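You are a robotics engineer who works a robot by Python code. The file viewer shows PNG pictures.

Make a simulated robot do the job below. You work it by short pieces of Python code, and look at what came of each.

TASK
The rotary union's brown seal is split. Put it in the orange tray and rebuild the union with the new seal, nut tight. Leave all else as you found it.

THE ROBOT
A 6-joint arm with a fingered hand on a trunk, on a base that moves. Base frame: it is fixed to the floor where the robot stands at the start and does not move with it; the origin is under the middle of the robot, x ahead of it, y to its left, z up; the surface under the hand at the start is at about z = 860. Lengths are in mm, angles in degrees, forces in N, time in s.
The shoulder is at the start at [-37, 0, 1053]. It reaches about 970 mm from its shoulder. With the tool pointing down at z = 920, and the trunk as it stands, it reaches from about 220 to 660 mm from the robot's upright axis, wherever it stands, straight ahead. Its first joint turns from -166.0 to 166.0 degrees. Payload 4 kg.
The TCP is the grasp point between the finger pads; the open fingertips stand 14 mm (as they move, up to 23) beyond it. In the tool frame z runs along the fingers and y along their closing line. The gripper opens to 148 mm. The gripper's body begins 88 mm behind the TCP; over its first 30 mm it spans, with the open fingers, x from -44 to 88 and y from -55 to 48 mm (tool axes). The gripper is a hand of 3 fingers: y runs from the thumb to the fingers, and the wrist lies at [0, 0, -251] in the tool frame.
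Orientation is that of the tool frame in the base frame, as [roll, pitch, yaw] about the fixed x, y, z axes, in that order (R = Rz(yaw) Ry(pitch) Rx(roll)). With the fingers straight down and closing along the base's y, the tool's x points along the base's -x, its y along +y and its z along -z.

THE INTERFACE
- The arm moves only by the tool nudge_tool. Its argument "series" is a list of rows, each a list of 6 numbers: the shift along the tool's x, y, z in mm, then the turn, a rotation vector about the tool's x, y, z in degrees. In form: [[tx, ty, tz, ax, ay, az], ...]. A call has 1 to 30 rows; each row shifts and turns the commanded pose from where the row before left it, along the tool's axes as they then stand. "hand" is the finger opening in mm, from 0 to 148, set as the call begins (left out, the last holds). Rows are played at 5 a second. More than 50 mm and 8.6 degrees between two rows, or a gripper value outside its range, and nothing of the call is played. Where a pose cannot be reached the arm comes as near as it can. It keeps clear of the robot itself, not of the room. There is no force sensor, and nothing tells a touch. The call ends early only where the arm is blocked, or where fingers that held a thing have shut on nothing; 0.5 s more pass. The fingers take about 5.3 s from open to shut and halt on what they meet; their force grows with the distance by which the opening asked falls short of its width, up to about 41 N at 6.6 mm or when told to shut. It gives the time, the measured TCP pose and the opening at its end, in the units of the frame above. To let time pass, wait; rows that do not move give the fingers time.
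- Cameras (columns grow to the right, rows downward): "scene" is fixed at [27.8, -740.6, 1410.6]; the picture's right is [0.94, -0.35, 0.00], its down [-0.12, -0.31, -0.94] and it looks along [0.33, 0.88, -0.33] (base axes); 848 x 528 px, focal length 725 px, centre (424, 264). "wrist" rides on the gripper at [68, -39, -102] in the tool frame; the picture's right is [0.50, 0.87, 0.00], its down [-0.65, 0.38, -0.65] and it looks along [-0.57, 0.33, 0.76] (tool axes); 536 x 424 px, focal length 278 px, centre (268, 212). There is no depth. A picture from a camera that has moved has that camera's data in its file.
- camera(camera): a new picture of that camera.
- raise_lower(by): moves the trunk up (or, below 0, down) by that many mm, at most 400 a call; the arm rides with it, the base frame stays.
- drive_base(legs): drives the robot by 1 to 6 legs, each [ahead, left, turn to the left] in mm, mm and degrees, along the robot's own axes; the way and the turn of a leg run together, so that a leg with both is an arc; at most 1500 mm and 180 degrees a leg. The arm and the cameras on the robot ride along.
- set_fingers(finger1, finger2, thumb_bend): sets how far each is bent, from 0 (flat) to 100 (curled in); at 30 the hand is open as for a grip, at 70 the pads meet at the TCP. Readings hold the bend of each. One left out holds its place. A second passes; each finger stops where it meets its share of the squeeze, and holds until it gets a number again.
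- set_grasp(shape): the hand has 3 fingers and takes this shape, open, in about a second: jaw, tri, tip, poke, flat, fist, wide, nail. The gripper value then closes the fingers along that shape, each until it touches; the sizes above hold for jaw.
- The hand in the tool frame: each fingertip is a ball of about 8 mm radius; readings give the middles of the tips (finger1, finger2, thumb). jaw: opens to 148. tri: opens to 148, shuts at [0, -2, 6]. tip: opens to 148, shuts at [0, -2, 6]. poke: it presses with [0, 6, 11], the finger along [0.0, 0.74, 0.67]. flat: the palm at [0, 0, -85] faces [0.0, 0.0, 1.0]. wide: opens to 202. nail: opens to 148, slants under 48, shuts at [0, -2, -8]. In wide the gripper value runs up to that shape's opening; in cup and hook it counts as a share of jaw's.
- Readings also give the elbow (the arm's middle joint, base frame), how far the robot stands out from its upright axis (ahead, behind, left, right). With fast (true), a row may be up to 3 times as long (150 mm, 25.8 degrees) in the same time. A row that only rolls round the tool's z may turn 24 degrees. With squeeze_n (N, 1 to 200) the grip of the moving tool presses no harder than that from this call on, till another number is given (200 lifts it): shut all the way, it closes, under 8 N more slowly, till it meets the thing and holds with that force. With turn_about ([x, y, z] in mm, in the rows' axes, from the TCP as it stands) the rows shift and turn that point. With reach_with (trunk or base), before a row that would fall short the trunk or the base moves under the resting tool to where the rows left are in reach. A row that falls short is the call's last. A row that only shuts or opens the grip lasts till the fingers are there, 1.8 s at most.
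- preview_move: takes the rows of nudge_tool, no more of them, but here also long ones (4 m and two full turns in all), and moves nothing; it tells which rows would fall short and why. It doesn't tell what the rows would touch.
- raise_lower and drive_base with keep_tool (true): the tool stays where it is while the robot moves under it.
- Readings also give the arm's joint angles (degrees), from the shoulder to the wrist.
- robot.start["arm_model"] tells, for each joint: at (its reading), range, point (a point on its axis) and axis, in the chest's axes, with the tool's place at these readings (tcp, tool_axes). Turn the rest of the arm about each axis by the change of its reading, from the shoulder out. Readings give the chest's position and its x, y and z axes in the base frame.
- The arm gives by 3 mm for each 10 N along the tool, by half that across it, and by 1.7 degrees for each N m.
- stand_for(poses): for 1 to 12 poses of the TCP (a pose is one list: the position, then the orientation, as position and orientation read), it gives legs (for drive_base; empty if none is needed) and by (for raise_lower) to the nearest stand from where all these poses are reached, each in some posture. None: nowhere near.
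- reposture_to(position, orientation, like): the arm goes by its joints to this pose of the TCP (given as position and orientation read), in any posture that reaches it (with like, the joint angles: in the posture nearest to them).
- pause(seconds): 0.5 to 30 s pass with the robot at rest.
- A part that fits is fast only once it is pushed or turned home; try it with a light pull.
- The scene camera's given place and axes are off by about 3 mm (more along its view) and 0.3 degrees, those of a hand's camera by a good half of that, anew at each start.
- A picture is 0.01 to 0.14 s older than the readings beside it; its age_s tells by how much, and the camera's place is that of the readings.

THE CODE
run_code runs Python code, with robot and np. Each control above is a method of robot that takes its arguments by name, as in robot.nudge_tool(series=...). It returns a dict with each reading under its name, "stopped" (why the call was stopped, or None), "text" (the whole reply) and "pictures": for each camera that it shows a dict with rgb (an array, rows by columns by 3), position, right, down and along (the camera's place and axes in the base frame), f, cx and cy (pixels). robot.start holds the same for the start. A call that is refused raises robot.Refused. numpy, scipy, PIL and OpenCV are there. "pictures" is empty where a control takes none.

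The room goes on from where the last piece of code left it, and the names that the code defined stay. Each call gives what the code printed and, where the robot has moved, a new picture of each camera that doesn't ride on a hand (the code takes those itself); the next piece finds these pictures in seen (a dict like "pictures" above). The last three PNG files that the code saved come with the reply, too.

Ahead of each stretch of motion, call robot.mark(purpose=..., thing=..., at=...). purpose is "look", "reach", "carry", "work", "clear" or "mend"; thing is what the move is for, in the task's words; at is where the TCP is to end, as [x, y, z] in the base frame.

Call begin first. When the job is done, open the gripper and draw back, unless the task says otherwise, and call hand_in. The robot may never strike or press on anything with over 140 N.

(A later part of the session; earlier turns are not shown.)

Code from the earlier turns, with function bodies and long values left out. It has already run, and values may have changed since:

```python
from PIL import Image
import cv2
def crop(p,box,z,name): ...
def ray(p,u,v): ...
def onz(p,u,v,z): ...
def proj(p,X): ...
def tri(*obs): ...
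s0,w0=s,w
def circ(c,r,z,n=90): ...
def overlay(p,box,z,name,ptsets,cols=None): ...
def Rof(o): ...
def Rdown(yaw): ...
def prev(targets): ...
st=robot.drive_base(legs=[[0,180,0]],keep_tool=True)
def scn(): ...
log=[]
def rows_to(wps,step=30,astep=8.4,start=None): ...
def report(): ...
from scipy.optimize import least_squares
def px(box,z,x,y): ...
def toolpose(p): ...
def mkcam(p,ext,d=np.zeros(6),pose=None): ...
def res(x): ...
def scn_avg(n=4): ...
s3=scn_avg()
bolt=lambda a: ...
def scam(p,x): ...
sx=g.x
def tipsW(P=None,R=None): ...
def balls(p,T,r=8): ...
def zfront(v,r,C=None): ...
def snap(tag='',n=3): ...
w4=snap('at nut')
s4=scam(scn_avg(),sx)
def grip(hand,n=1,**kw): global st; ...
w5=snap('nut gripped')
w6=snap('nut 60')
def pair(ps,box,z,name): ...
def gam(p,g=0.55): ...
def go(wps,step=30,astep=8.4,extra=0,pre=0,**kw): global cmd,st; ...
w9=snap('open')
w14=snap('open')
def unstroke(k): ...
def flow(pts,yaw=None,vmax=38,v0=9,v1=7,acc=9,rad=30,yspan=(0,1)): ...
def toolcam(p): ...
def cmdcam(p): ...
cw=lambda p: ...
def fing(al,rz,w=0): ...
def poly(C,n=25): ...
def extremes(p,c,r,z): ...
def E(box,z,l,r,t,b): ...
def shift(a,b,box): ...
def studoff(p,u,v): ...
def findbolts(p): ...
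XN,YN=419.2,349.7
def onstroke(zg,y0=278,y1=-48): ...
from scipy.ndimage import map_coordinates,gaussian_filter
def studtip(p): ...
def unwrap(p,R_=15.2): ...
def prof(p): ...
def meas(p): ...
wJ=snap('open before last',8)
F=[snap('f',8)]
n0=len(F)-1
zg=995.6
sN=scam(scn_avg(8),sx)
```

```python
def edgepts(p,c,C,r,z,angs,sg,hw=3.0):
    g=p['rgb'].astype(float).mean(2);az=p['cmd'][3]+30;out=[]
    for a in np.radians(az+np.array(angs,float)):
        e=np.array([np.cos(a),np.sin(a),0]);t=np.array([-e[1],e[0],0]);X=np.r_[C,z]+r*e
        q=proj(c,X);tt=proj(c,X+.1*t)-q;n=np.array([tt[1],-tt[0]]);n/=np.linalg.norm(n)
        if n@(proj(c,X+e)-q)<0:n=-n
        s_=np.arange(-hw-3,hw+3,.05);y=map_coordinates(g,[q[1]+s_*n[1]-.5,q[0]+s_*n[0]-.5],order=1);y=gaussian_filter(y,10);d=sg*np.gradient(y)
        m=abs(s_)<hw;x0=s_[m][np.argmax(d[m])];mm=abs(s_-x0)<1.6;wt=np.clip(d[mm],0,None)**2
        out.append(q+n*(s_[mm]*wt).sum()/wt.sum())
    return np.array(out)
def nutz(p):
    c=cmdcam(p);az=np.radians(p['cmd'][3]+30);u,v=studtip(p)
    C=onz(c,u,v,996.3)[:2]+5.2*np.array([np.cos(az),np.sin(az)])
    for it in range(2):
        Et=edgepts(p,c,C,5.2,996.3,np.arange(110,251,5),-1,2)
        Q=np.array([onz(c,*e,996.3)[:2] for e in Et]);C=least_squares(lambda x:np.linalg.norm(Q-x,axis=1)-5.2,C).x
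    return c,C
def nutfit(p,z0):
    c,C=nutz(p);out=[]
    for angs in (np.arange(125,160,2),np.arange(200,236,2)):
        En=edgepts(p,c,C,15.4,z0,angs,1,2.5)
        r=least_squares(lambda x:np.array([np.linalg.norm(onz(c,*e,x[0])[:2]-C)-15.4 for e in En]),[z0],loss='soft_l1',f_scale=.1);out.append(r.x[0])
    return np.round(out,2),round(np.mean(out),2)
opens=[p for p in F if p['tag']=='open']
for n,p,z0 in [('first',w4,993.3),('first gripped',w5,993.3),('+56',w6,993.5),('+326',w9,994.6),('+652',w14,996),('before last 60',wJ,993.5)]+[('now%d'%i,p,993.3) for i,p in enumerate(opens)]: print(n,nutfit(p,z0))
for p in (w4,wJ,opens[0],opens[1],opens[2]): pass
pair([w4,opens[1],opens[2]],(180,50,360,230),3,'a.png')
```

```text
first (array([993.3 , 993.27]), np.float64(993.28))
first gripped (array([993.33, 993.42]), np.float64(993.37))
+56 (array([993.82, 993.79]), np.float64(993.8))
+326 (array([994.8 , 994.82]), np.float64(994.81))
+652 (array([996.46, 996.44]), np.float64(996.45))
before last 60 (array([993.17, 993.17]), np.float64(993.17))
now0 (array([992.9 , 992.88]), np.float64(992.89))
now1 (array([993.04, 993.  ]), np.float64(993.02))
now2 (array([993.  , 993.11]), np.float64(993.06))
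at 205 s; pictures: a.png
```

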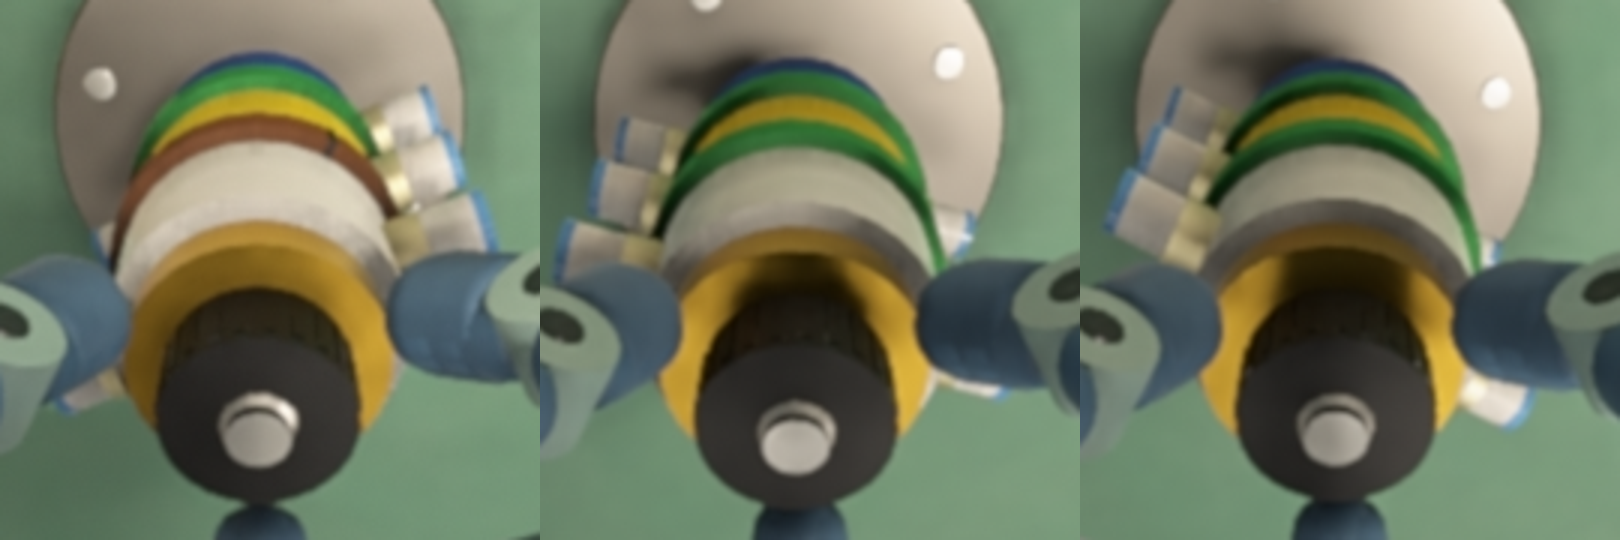

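```python
robot.mark(purpose='clear',thing='rotary union',at=[330,350,1120])
go(flow([[XN,YN,1060],[330,350,1120]],rad=[30],v0=10,v1=8),hand=100)
wZ=snap('final');sZ=scam(scn_avg(8),sx)
pair([s3,sZ],(375,250,470,360),7,'a.png')
crop(wZ,(0,0,536,424),2,'b.png')
d=np.abs(sZ['rgb'].astype(int)-s0['rgb'].astype(int)).max(2);Image.fromarray(np.clip(d*3,0,255).astype(np.uint8)).save('c.png')
print('nut shift',shift(s3,sZ,(403,262,429,283)))
def port(p,v0):
    a=p['rgb'].astype(float)[v0-6:v0+7,418:434];wt=np.clip(np.minimum(a[...,2]-a[...,0]-30,a[...,1]-90),0,None);return 418.5+(wt.sum(0)@np.arange(16))/wt.sum()
print([round(np.degrees((port(sZ,v)-port(s3,v))*1.68/44/np.cos(np.radians(22))),1) for v in (297,314,331)])
```

```text
t 207.1 cmd [ 330.  350. 1120.    0.] err [-1.1 -1.5 -0.2] rot [ 0.  -0.2  0. ] w 97.9 j7 120.5 stop None
nut shift (array([ 0.01, -0.04], dtype=float32), 0.9961968481767174)
[np.float64(-4.7), np.float64(-2.4), np.float64(-0.6)]
at 207 s; pictures: scene, a.png, b.png, c.png
```

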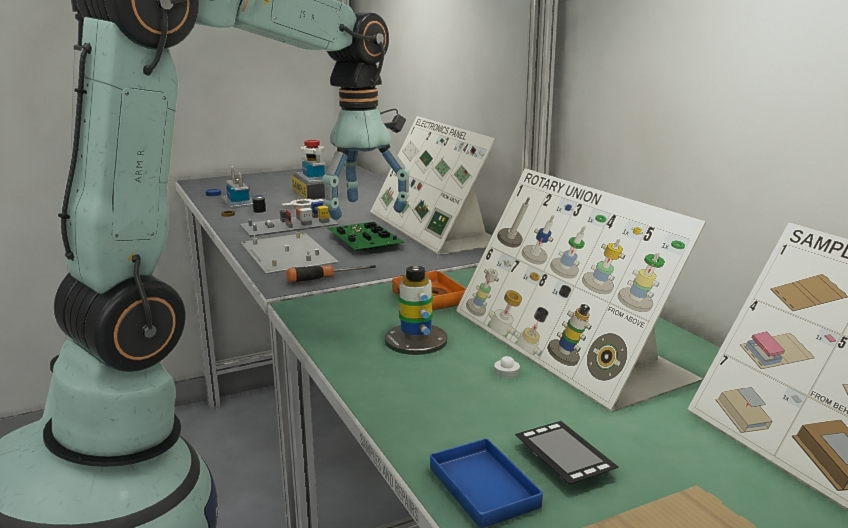

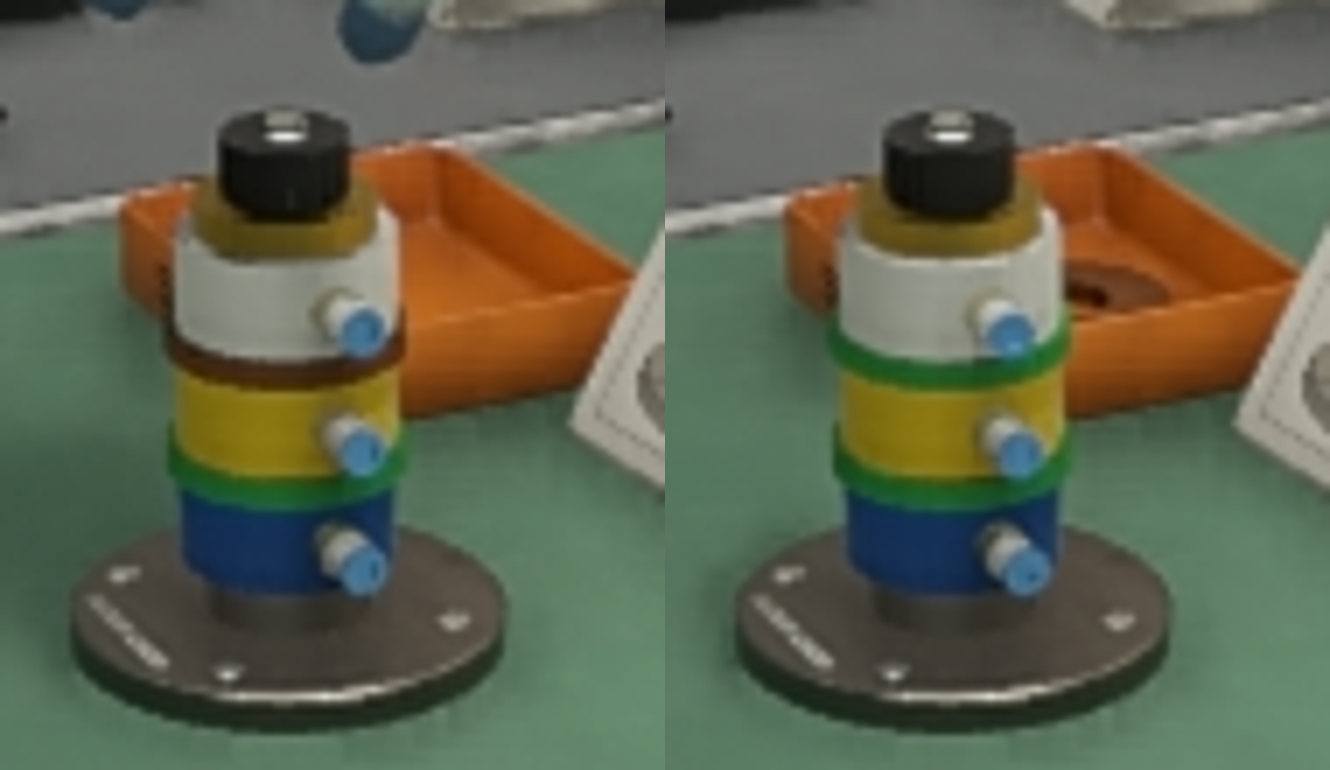

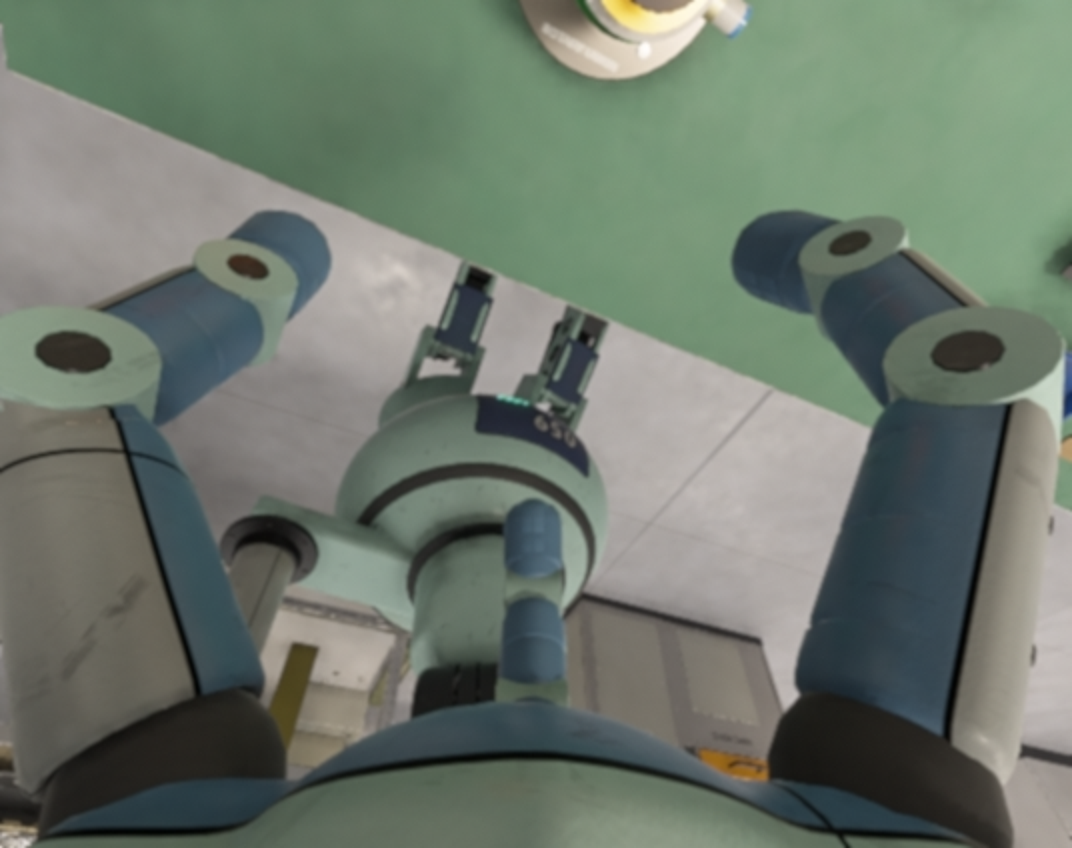

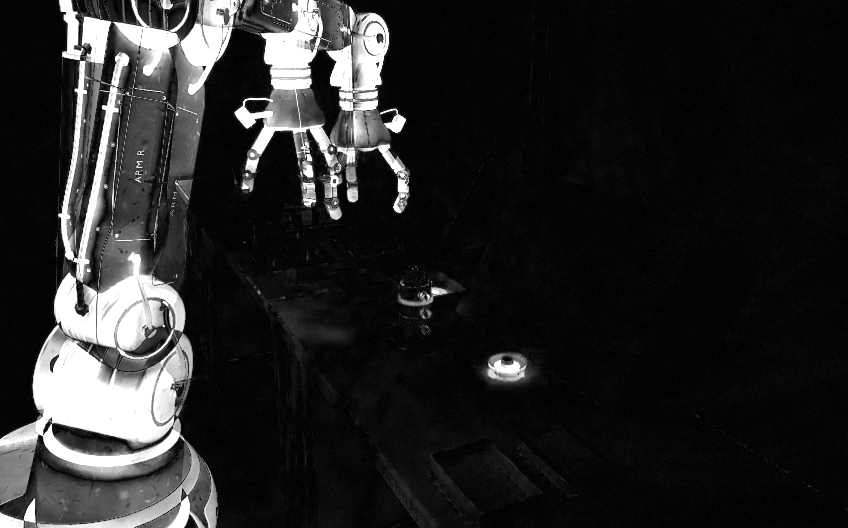

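Request:
hand_in()

```text
Handed in.
```

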